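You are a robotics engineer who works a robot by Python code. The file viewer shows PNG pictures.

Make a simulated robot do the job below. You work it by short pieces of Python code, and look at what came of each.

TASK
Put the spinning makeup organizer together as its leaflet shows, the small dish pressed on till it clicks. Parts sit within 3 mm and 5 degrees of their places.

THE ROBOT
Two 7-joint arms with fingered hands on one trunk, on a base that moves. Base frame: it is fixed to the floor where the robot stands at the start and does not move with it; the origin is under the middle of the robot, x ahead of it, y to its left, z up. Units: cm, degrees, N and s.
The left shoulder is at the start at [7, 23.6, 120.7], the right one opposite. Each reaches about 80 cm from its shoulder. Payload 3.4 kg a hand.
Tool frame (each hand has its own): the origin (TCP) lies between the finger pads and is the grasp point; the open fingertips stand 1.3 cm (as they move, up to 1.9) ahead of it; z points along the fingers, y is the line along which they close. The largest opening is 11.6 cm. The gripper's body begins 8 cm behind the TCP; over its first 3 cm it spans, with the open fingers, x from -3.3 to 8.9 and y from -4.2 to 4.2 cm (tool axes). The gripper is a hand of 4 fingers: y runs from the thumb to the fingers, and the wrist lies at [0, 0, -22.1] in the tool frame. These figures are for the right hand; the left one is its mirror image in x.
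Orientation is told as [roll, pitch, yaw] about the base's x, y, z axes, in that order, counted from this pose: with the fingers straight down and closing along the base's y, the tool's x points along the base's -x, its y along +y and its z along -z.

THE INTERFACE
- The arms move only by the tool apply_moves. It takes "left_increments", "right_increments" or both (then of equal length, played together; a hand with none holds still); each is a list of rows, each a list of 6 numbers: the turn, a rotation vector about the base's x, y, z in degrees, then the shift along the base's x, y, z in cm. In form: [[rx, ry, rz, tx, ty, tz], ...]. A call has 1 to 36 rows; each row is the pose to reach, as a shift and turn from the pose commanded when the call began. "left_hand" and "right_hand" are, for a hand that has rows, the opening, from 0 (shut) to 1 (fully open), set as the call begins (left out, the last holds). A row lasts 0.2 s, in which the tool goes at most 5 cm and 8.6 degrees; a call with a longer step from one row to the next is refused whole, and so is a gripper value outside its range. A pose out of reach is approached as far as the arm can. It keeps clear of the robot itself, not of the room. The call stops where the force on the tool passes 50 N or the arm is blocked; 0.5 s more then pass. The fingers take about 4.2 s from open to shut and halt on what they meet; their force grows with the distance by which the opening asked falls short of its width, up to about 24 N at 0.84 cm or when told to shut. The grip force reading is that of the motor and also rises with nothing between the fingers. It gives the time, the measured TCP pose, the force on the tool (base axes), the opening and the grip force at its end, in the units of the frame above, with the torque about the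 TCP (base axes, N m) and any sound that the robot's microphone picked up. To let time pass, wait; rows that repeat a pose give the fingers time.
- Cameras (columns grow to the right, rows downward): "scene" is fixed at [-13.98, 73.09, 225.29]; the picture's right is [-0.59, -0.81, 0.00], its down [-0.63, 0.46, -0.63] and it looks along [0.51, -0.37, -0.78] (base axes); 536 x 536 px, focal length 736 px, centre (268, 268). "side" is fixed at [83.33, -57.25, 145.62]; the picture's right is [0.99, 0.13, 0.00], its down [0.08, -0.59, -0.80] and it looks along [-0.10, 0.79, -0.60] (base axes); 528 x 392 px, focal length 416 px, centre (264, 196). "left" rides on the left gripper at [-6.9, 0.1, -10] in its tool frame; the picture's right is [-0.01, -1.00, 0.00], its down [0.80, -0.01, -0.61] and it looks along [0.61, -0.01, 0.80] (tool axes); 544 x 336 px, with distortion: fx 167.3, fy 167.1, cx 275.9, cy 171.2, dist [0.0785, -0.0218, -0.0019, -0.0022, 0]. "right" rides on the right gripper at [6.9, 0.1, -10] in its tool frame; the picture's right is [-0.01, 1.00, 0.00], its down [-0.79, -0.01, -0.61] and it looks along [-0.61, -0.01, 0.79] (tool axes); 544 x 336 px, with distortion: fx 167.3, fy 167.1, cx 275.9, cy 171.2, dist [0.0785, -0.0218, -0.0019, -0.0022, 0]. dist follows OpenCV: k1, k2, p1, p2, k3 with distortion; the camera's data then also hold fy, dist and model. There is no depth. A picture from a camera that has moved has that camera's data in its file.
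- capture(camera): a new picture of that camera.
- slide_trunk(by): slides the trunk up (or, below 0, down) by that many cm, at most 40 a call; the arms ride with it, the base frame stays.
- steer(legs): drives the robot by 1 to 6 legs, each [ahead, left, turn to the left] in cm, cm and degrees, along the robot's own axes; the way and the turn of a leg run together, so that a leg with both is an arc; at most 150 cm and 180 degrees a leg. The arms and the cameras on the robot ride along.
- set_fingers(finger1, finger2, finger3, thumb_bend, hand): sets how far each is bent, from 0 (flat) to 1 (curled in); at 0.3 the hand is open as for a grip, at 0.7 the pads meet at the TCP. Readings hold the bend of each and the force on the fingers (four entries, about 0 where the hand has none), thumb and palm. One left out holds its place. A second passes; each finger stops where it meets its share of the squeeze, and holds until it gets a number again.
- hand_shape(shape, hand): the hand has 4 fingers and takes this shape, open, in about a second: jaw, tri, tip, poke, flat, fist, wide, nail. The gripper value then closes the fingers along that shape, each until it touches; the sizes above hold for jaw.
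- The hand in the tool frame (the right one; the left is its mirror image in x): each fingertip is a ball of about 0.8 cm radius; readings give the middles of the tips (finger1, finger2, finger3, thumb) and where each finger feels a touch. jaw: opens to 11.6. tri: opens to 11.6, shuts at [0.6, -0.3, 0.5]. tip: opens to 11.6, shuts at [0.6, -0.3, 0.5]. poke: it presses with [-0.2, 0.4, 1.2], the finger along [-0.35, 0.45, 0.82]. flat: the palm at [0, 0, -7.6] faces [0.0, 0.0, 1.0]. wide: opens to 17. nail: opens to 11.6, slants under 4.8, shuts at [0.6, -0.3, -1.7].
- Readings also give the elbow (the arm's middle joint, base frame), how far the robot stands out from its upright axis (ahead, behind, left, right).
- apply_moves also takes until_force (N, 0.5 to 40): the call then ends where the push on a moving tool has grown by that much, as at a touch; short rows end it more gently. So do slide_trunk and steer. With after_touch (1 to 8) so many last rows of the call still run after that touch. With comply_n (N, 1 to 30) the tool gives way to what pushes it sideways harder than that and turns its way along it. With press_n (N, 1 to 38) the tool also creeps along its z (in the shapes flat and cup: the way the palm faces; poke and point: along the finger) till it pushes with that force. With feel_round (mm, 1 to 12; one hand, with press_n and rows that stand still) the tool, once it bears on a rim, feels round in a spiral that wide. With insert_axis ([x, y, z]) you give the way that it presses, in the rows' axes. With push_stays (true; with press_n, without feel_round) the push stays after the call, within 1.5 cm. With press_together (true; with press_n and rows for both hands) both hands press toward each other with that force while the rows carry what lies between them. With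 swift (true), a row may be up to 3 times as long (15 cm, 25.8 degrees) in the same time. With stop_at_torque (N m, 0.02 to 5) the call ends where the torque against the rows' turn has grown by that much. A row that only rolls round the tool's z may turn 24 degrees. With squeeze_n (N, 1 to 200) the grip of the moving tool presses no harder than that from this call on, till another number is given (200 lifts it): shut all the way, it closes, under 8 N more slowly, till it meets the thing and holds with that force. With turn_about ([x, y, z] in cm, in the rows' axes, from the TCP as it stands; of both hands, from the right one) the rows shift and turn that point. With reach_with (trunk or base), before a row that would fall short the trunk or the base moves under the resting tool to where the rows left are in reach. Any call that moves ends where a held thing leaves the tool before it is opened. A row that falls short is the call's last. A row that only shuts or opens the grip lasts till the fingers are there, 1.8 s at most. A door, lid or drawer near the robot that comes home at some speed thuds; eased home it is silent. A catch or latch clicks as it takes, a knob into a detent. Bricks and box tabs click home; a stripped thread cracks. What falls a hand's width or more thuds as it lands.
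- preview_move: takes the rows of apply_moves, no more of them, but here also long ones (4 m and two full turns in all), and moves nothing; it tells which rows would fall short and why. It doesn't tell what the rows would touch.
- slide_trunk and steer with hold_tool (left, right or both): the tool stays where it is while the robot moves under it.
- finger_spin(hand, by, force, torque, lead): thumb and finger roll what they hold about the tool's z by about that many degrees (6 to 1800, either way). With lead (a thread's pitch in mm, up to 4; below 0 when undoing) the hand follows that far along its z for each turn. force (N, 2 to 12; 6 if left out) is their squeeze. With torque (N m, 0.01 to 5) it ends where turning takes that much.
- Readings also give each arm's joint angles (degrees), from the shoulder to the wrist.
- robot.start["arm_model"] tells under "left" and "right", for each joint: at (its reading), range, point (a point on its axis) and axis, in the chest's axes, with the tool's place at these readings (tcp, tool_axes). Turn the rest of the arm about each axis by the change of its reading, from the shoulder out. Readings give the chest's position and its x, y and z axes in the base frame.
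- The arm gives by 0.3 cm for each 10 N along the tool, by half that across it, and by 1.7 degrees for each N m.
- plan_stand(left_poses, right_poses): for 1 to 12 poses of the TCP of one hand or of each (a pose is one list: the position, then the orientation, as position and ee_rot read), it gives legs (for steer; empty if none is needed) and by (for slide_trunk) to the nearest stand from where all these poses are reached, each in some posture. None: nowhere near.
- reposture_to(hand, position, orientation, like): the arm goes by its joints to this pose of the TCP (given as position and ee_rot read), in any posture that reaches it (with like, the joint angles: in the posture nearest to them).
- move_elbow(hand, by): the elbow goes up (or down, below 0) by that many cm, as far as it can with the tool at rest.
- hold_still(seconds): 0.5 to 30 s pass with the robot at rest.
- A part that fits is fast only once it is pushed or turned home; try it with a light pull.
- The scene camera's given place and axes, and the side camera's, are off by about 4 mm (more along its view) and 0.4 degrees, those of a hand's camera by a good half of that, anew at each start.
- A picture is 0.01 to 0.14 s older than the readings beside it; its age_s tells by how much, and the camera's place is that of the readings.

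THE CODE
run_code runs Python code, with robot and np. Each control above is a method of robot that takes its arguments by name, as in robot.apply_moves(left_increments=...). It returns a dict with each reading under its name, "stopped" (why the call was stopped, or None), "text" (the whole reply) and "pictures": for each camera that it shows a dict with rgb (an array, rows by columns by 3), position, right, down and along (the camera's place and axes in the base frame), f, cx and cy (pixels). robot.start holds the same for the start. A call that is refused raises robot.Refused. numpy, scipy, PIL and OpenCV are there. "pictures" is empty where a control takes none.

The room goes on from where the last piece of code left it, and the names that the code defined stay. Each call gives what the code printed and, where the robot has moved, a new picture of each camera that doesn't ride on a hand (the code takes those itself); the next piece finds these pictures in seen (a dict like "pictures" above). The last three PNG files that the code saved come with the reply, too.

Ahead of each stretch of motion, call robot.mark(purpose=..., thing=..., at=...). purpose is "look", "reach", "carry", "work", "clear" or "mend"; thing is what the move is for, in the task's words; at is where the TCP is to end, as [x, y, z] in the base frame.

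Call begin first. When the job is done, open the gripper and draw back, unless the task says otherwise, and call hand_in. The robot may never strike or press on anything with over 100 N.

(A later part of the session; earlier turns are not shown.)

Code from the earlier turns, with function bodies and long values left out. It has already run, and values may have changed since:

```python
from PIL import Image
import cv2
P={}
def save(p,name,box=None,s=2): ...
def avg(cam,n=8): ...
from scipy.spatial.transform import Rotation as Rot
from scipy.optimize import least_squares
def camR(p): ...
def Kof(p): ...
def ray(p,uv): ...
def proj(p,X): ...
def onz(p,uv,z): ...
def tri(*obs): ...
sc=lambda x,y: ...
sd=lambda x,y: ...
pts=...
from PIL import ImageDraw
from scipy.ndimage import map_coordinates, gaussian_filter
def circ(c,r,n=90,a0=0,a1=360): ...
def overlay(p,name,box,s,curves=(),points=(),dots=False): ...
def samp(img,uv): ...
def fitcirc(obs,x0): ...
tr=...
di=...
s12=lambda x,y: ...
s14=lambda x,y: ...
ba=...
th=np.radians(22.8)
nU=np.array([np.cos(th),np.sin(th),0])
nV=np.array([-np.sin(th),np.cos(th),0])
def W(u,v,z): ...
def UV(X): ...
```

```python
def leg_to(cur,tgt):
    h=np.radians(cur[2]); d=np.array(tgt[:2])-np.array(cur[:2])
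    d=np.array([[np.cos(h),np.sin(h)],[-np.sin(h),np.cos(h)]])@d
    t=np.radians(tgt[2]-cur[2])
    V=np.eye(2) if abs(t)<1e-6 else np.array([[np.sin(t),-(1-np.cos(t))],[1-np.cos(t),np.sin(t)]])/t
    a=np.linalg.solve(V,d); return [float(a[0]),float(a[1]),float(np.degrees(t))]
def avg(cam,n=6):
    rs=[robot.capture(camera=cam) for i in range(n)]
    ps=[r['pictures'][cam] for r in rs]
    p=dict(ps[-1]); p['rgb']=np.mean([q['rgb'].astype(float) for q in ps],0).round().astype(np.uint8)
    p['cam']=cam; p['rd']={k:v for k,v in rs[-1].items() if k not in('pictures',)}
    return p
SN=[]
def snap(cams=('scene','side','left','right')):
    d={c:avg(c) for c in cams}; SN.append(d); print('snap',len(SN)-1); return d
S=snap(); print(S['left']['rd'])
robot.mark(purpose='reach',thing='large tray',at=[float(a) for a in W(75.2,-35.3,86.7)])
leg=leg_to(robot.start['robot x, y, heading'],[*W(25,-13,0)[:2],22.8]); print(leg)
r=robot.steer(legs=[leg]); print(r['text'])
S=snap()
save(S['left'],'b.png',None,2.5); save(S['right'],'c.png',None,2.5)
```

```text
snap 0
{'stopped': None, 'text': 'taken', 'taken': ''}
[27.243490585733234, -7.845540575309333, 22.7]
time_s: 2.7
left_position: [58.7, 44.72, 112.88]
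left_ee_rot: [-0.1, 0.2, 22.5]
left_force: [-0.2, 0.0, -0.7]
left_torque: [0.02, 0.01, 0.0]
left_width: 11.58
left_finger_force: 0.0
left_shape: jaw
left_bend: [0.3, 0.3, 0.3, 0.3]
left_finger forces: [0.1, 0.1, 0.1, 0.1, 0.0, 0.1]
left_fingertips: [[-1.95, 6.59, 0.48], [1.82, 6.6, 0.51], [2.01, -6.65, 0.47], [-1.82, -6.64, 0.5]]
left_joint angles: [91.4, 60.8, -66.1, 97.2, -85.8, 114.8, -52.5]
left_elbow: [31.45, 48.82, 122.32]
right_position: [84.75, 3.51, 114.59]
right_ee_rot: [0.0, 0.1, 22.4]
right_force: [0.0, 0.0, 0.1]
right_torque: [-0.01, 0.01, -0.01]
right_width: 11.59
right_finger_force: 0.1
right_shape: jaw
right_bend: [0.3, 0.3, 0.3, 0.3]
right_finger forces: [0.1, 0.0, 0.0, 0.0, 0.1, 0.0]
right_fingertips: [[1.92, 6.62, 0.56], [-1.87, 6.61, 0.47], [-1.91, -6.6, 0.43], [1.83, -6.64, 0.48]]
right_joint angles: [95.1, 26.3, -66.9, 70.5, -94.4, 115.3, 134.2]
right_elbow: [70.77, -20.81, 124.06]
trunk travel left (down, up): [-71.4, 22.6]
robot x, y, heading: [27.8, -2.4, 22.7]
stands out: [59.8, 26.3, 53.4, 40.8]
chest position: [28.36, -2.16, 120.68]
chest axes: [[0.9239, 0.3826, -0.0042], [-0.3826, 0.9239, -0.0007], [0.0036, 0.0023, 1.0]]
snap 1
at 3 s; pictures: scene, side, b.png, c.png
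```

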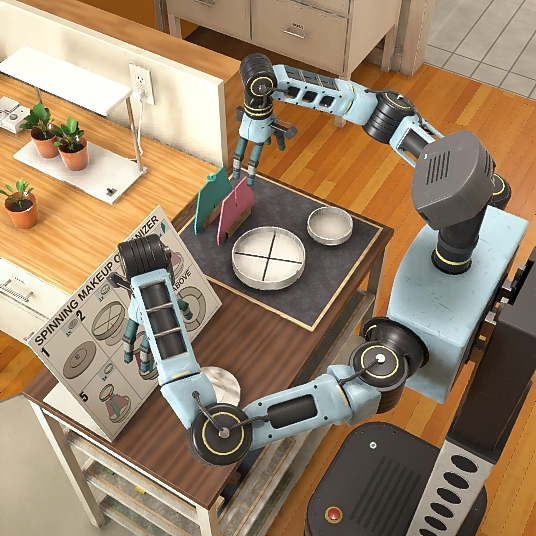

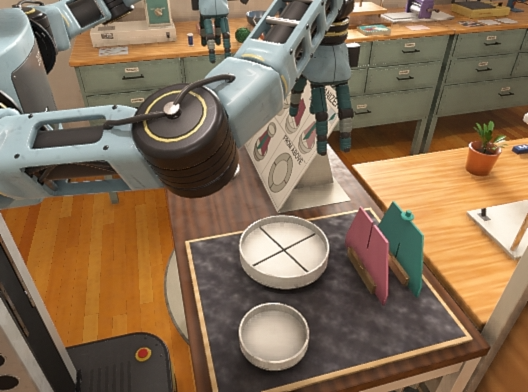

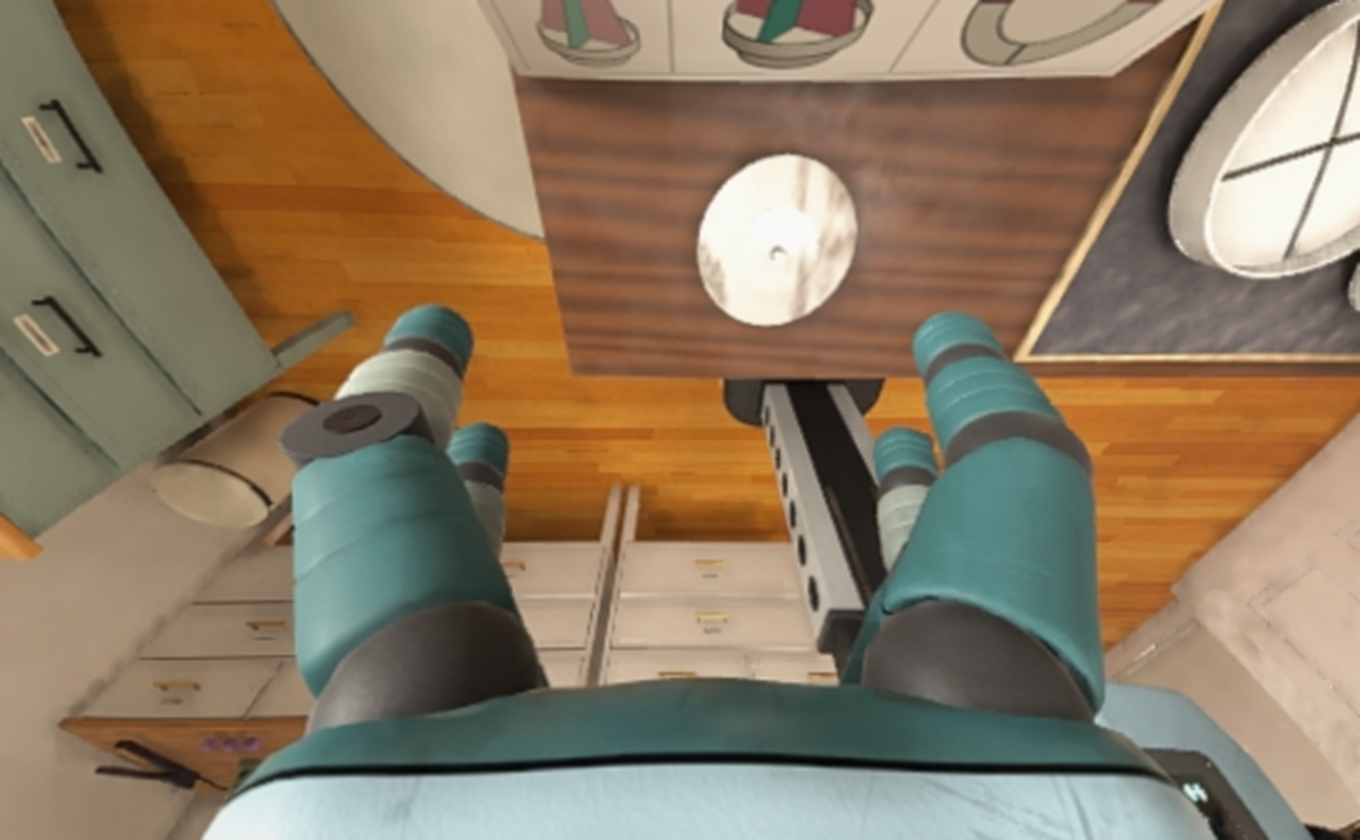

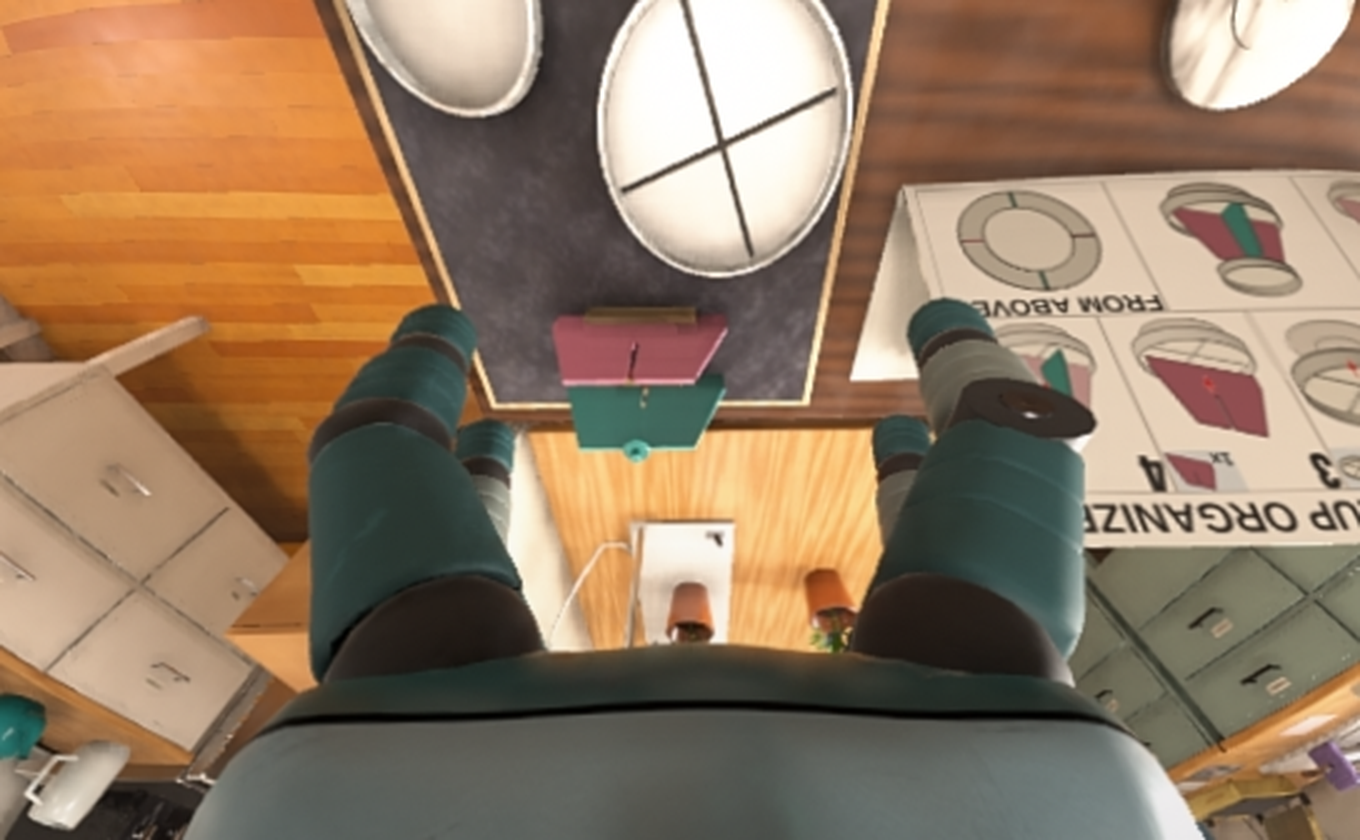

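```python
R0=np.diag([-1.,1,-1])
def Rof(e): return Rot.from_euler('xyz',e,degrees=True).as_matrix()@R0
last=r
for c in SN[0]: SN[0][c]['rd']=robot.start
for c in SN[1]: SN[1][c]['rd']=r
def avg(cam,n=6):
    ps=[robot.capture(camera=cam)['pictures'][cam] for i in range(n)]
    p=dict(ps[-1]); p['rgb']=np.mean([q['rgb'].astype(float) for q in ps[1:]],0).round().astype(np.uint8)
    p['cam']=cam; p['rd']=last
    return p
def pose(h,rd=None):
    rd=rd or last; return np.array(rd[h+'_position'],float),Rof(rd[h+'_ee_rot'])
from scipy.interpolate import splprep,splev
def polyline(pts,rad=4):
    pts=[np.array(p,float) for p in pts]; out=[pts[0]]
    for a,b,c in zip(pts,pts[1:],pts[2:]):
        r1=min(rad,np.linalg.norm(a-b)/2); r2=min(rad,np.linalg.norm(c-b)/2)
        p1=b+(a-b)/np.linalg.norm(a-b)*r1; p2=b+(c-b)/np.linalg.norm(c-b)*r2
        for t in np.linspace(0,1,12): out.append((1-t)**2*p1+2*t*(1-t)*b+t*t*p2)
    out.append(pts[-1]); return np.array(out)
def ease(n):
    v=np.minimum(1,np.minimum(np.arange(1,n+1),np.arange(n,0,-1))/2.5); return np.cumsum(v)/v.sum()
def rows(h,pts,R=None,n=None,step=3.5,rstep=6.5,rad=4,rspan=(0,1),rv=None):
    p0,Ra=pose(h); L=polyline([p0]+list(pts),rad)
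    s=np.r_[0,np.cumsum(np.linalg.norm(np.diff(L,axis=0),axis=1))]
    if rv is None: rv=np.zeros(3) if R is None else Rot.from_matrix(R@Ra.T).as_rotvec(degrees=True)
    rv=np.array(rv,float)
    def mk(n):
        e=ease(n); X=np.stack([np.interp(e*s[-1],s,L[:,i]) for i in range(3)],1)-p0
        return np.c_[np.clip((e-rspan[0])/(rspan[1]-rspan[0]),0,1)[:,None]*rv,X]
    if n is None:
        for n in range(1,37):
            d=np.diff(np.r_[np.zeros((1,6)),mk(n)],axis=0)
            if np.linalg.norm(d[:,3:],axis=1).max()<=step and np.linalg.norm(d[:,:3],axis=1).max()<=rstep: break
    return mk(n).tolist()
def show(r,hs=('left','right')):
    print('t',r.get('time_s'),'stopped:',r['stopped'],{k:v for k,v in r.items() if not k.startswith(('left_','right_','chest','text','pictures','stopped','time_s','stands'))})
    for h in hs:
        print(h,'uvz',UV(r[h+'_position']),{k[len(h)+1:]:v for k,v in r.items() if k.startswith(h+'_')})
def do(hs=('left','right'),**k):
    global last
    r=robot.apply_moves(**k); last=r; show(r,hs); return r
fl=lambda a:[float(x) for x in a]
tc=np.array([79.63,4.64,0])
pl=tc+8.8*nV+[0,0,92]; pr=tc-8.8*nV+[0,0,92]
Rg=Rof([0,0,22.8])
RL=rows('left',[pl+[0,0,4],pl],Rg); RR=rows('right',[pr+[0,0,4],pr],Rg,n=len(RL))
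pv=robot.preview_move(left_increments=RL,right_increments=RR); print(pv['text'])
pv=robot.preview_move(left_increments=rows('left',[pl,pl-[0,0,5.5],pl,W(67.4,20.1,90),W(67.4,20.1,87)],Rg,n=36),right_increments=rows('right',[pr,pr-[0,0,5.5]],Rg,n=36)); print(pv['text'])
pv=robot.preview_move(right_increments=rows('right',[pr,pr-[0,0,5.5],pr,W(67.4,2.5,90),W(67.4,2.5,87)],Rg,n=36),left_increments=rows('left',[W(67.4,20.1,90),W(67.4,20.1,87)],Rg,n=36)); print(pv['text'])
```

```text
every row is in reach
left fingertips at the last pose, as now bent (base frame): [[75.3, 19.4, 91.6], [71.8, 17.9, 91.6], [76.9, 5.7, 91.6], [80.4, 7.2, 91.6]]
right fingertips at the last pose, as now bent (base frame): [[78.4, 1.7, 91.6], [81.9, 3.2, 91.6], [87.0, -9.0, 91.6], [83.5, -10.5, 91.6]]
every row is in reach
left fingertips at the last pose, as now bent (base frame): [[53.4, 51.3, 86.6], [49.9, 49.8, 86.6], [55.0, 37.6, 86.6], [58.5, 39.1, 86.6]]
right fingertips at the last pose, as now bent (base frame): [[78.4, 1.7, 86.1], [81.9, 3.2, 86.1], [87.0, -9.0, 86.1], [83.5, -10.5, 86.1]]
every row is in reach
left fingertips at the last pose, as now bent (base frame): [[53.4, 51.3, 86.6], [49.9, 49.8, 86.6], [55.0, 37.6, 86.6], [58.5, 39.1, 86.6]]
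right fingertips at the last pose, as now bent (base frame): [[56.5, 33.6, 86.6], [60.0, 35.0, 86.6], [65.1, 22.9, 86.6], [61.6, 21.4, 86.6]]
at 3 s; pictures: scene, side
```

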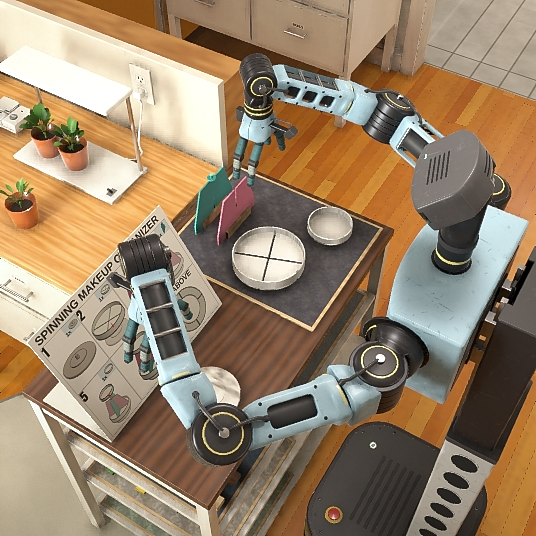

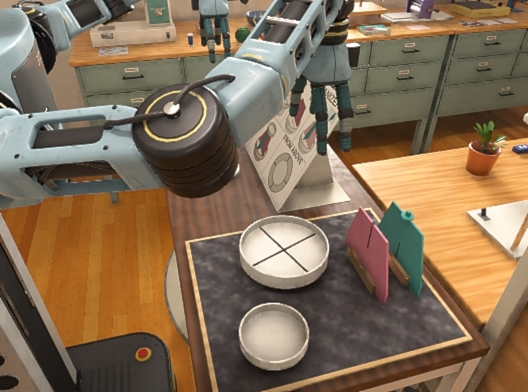

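```python
robot.mark(purpose='reach',thing='large tray',at=fl(pr-[0,0,5.3]))
r=do(left_increments=RL,right_increments=RR,left_hand=0.26,right_hand=0.26)
S=snap()
save(S['left'],'b.png',None,2.5); save(S['right'],'c.png',None,2.5)
```

```text
t 7.2 stopped: None {"left joints allow a turn about the tool's z of": [140.0, -200.0], "right joints allow a turn about the tool's z of": [30.0, -300.0], 'trunk travel left (down, up)': [-71.4, 22.6], 'robot x, y, heading': [27.81, -2.4, 22.7]}
left uvz [ 75.08 -17.95  92.11] {'position': [76.17, 12.55, 92.11], 'ee_rot': [0.0, 0.0, 22.6], 'force': [0.0, 0.0, 0.3], 'torque': [0.0, -0.03, -0.02], 'width': 2.94, 'finger_force': 0.0, 'shape': 'jaw', 'bend': [0.6, 0.6, 0.6, 0.6], 'finger forces': [0.1, 0.1, 0.1, 0.0, 0.0, 0.1], 'fingertips': [[-1.95, 2.34, 0.48], [1.86, 2.27, 0.45], [1.89, -2.3, 0.5], [-1.94, -2.29, 0.51]], 'joint angles': [81.6, 1.5, -89.9, 64.9, -97.6, 86.2, -26.3], 'elbow': [51.16, 30.23, 116.84]}
right uvz [ 74.99 -35.31  91.94] {'position': [82.81, -3.49, 91.94], 'ee_rot': [0.0, 0.0, 22.9], 'force': [0.7, -0.4, -1.2], 'torque': [0.0, 0.01, -0.04], 'width': 2.94, 'finger_force': 0.1, 'shape': 'jaw', 'bend': [0.59, 0.59, 0.59, 0.6], 'finger forces': [0.0, 0.0, 0.0, 0.1, 0.0, 0.0], 'fingertips': [[1.86, 2.36, 0.51], [-1.95, 2.44, 0.58], [-1.95, -2.42, 0.53], [1.98, -2.31, 0.52]], 'joint angles': [78.8, 47.6, -86.4, 94.2, -98.0, 85.8, 136.2], 'elbow': [69.22, -30.75, 116.71]}
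snap 2
at 7 s; pictures: scene, side, b.png, c.png
```

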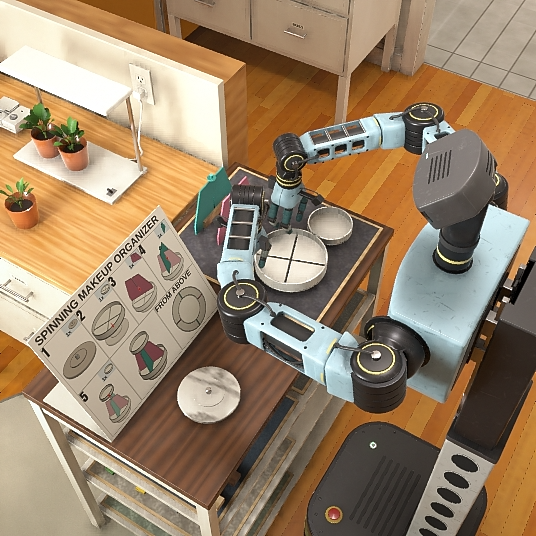

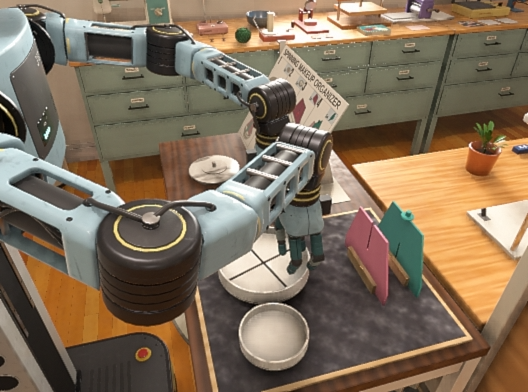

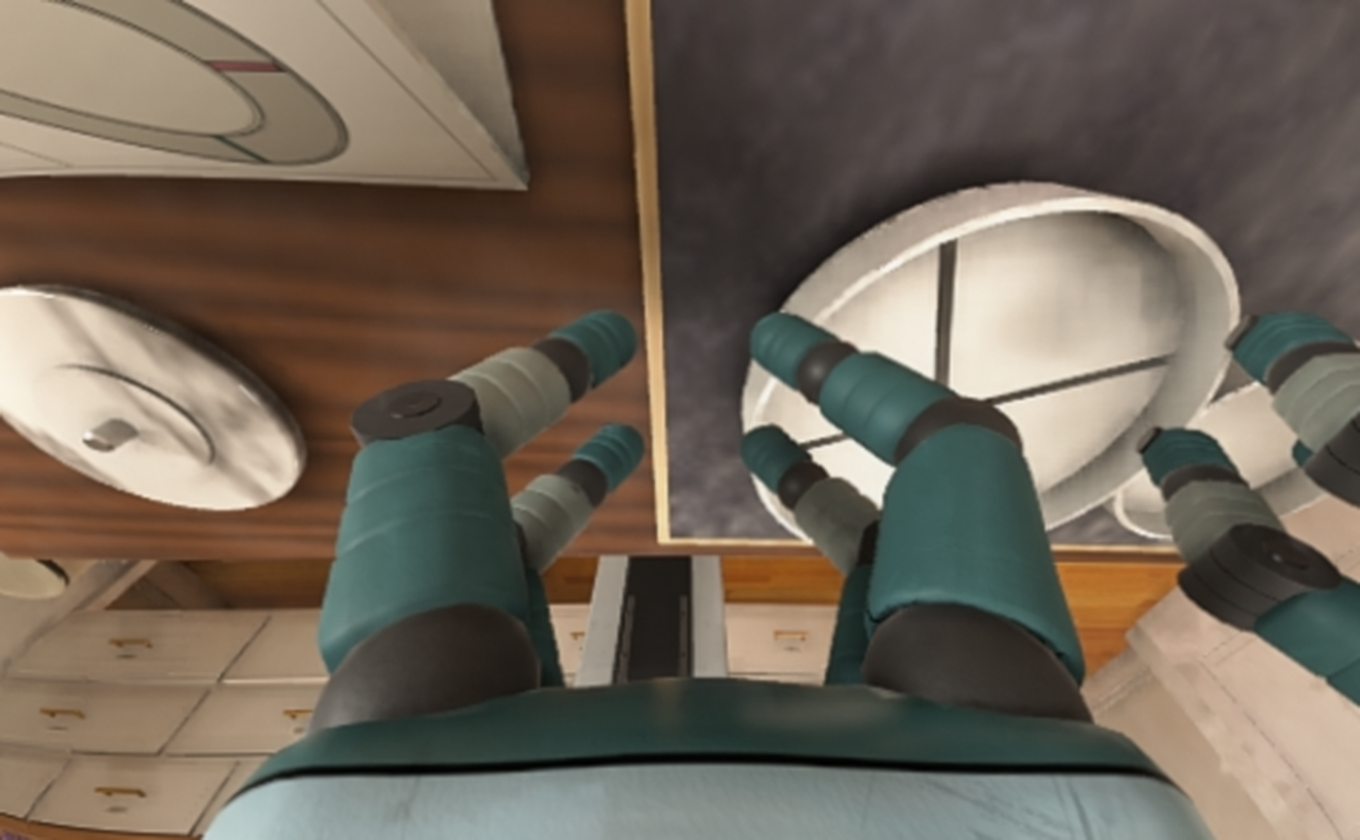

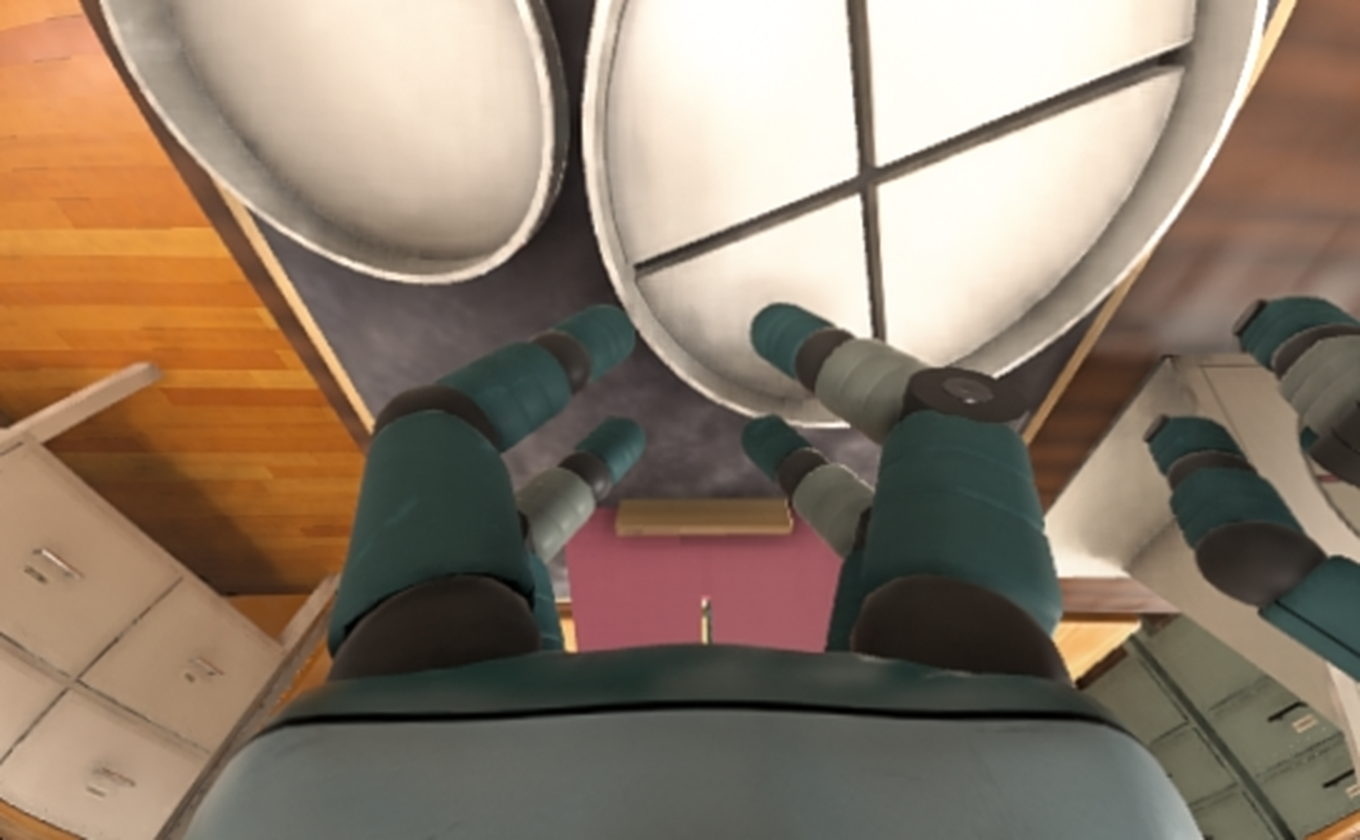

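```python
S=snap()
for c in ['scene','side','left','right']:
    print(c,np.abs(SN[2][c]['rgb'].astype(int)-SN[3][c]['rgb']).max())
d=np.abs(SN[0]['scene']['rgb'].astype(int)-S['scene']['rgb']).clip(0,80)*3
save(d.astype(np.uint8),'a.png',(20,130,420,520),3)
save(S['scene'],'b.png',(170,150,400,430),4)
save(S['side'],'c.png',(180,140,440,380),4)
```

```text
snap 3
scene 3
side 3
left 7
right 18
at 7 s; pictures: a.png, b.png, c.png
```

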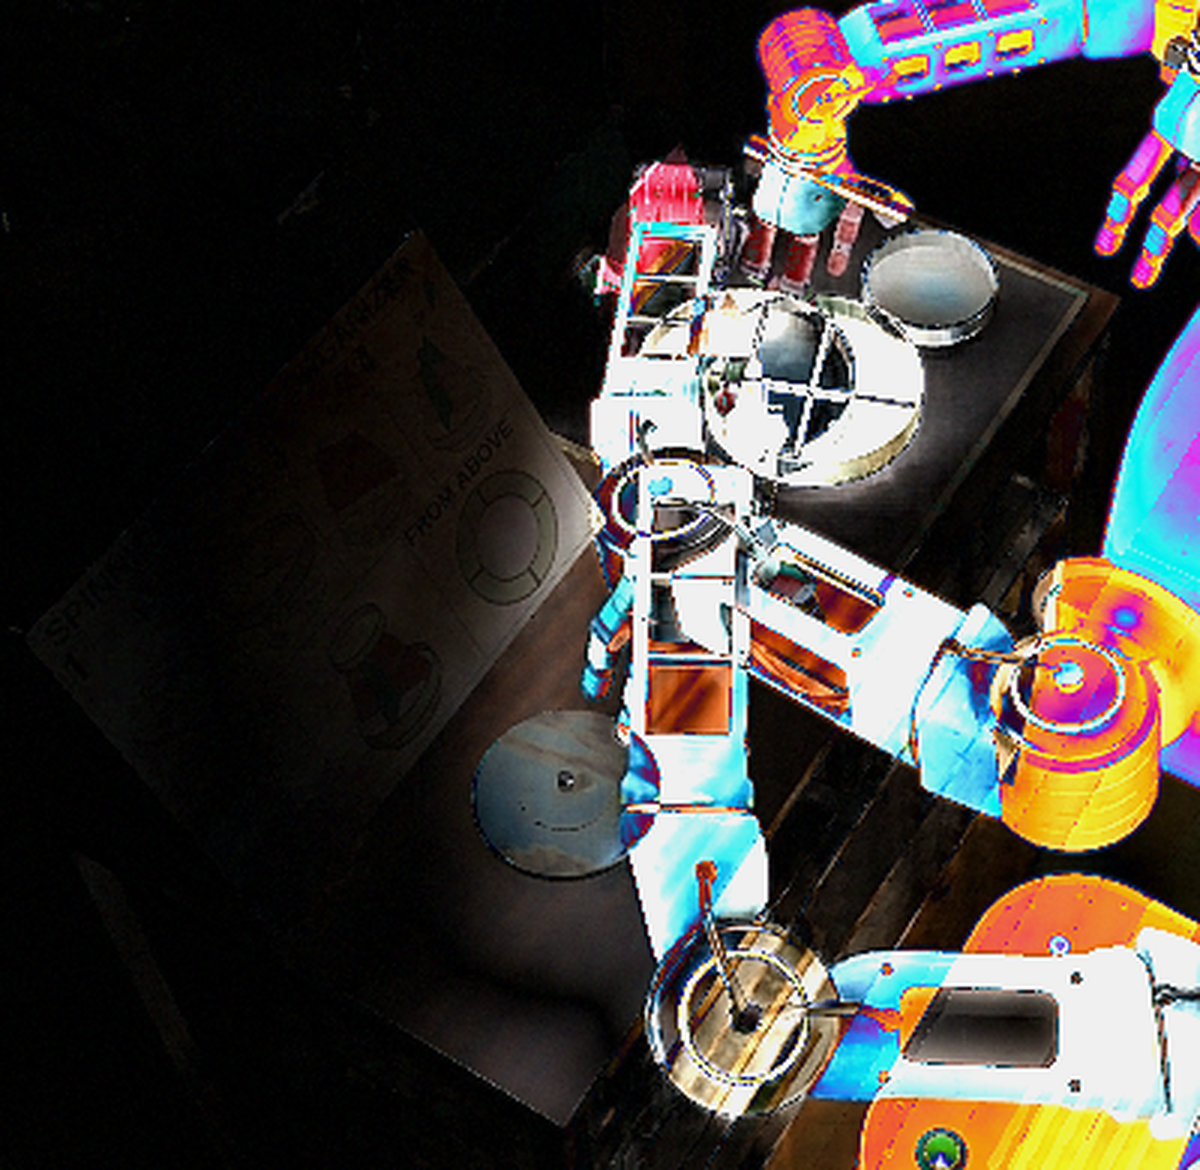

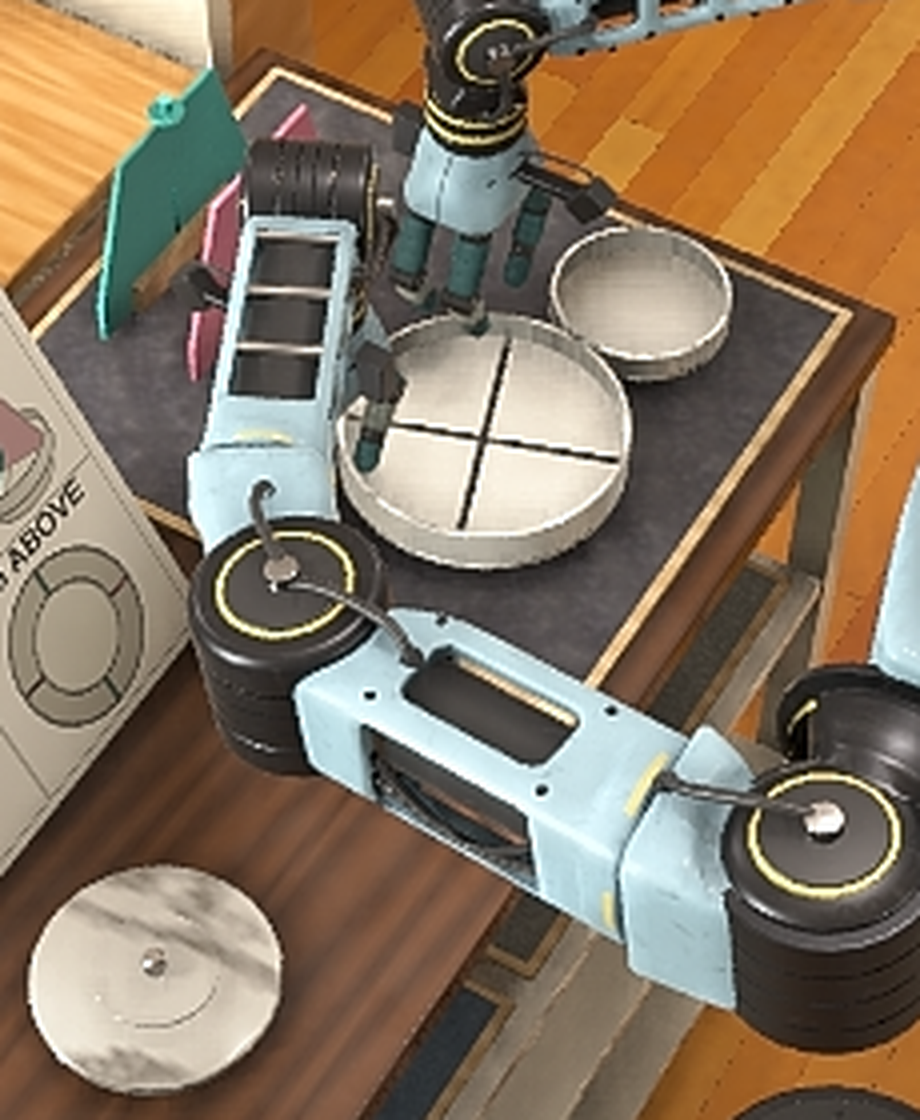

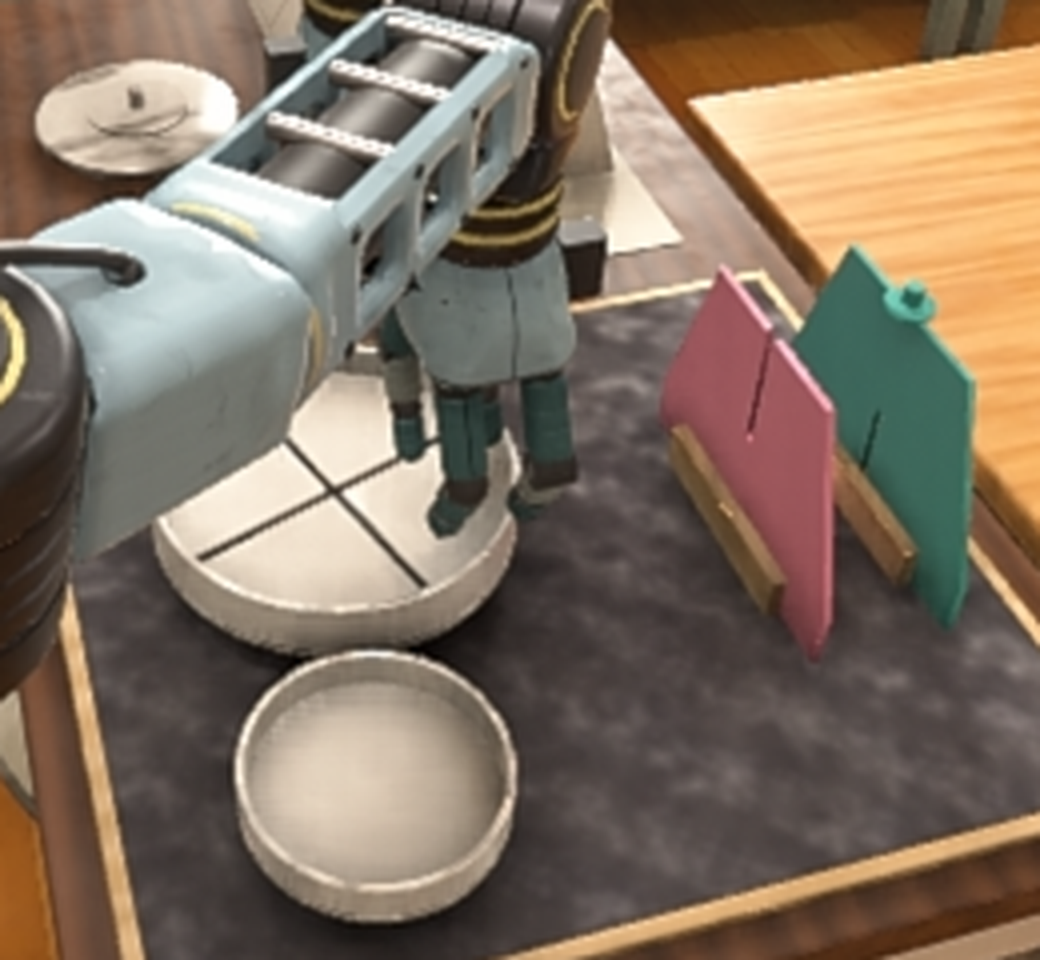

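```python
import copy
M={}
for c in ['scene','side','left','right']: M['c_'+c]=np.zeros(6); M['b_'+c]=np.zeros(1)
def cor(p,M_=None):
    M_=M_ or M; x=M_['c_'+p['cam']].copy()
    if p.get('id') in M_: x=x+M_[p['id']]
    R=camR(p); q=dict(p)
    q['position']=p['position']+x[3:]@R
    R2=Rot.from_rotvec(x[:3],degrees=True).as_matrix().T@R
    q['right'],q['down'],q['along']=R2; return q
S=SN[3]
s4=lambda x,y:(170+x/4,150+y/4); d4=lambda x,y:(180+x/4,140+y/4); h25=lambda x,y:(x/2.5,y/2.5)
print('cross',tri((S['scene'],s4(484,440)),(S['side'],d4(334,488)),(S['right'],h25(866,180))))
print('cross0',tri((SN[0]['side'],sd(320,348)),(SN[1]['left'],h25(1331,144)),(SN[1]['right'],h25(722,146))))
print('end',tri((S['scene'],s4(508,336)),(S['right'],h25(637,270))))
print('leaf',tri((SN[0]['scene'],sc(260,770)),(SN[0]['side'],sd(292,162)),(S['left'],h25(528,189)),(S['right'],h25(1167,354)),(SN[1]['left'],h25(1112,75)),(SN[1]['right'],h25(903,185))))
print('pin',tri((S['scene'],s4(154,957)),(S['side'],d4(136,92)),(S['left'],h25(97,441)),(SN[1]['left'],h25(779,256))))
save(S['left'],'a.png',(0,100,140,220),8)
save(SN[1]['left'],'b.png',(265,50,355,140),11)
save(S['right'],'c.png',(220,0,520,180),4.5)
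```

```text
cross (array([75.98,  0.36, 85.5 ]), [array([ 0.2, -0.3]), array([0.5, 0.9]), array([ 3.2, -0.5])])
cross0 (array([79.82,  4.14, 86.05]), [array([ 1. , -0.2]), array([-1.1,  1.1]), array([-0. , -0.1])])
end (array([81.81, -6.01, 85.43]), [array([0.3, 0.1]), array([0.2, 0.9])])
leaf (array([77.04, 20.11, 82.34]), [array([ 0.9, -1.4]), array([0.3, 0.9]), array([0.1, 1.9]), array([1.5, 1.8]), array([-4. ,  1.5]), array([-0.3,  1.1])])
pin (array([58.1 , 36.35, 84.93]), [array([ 0.3, -0.9]), array([ 1.6, -0.1]), array([3.2, 0.9]), array([-2. ,  1.3])])
at 7 s; pictures: a.png, b.png, c.png
```

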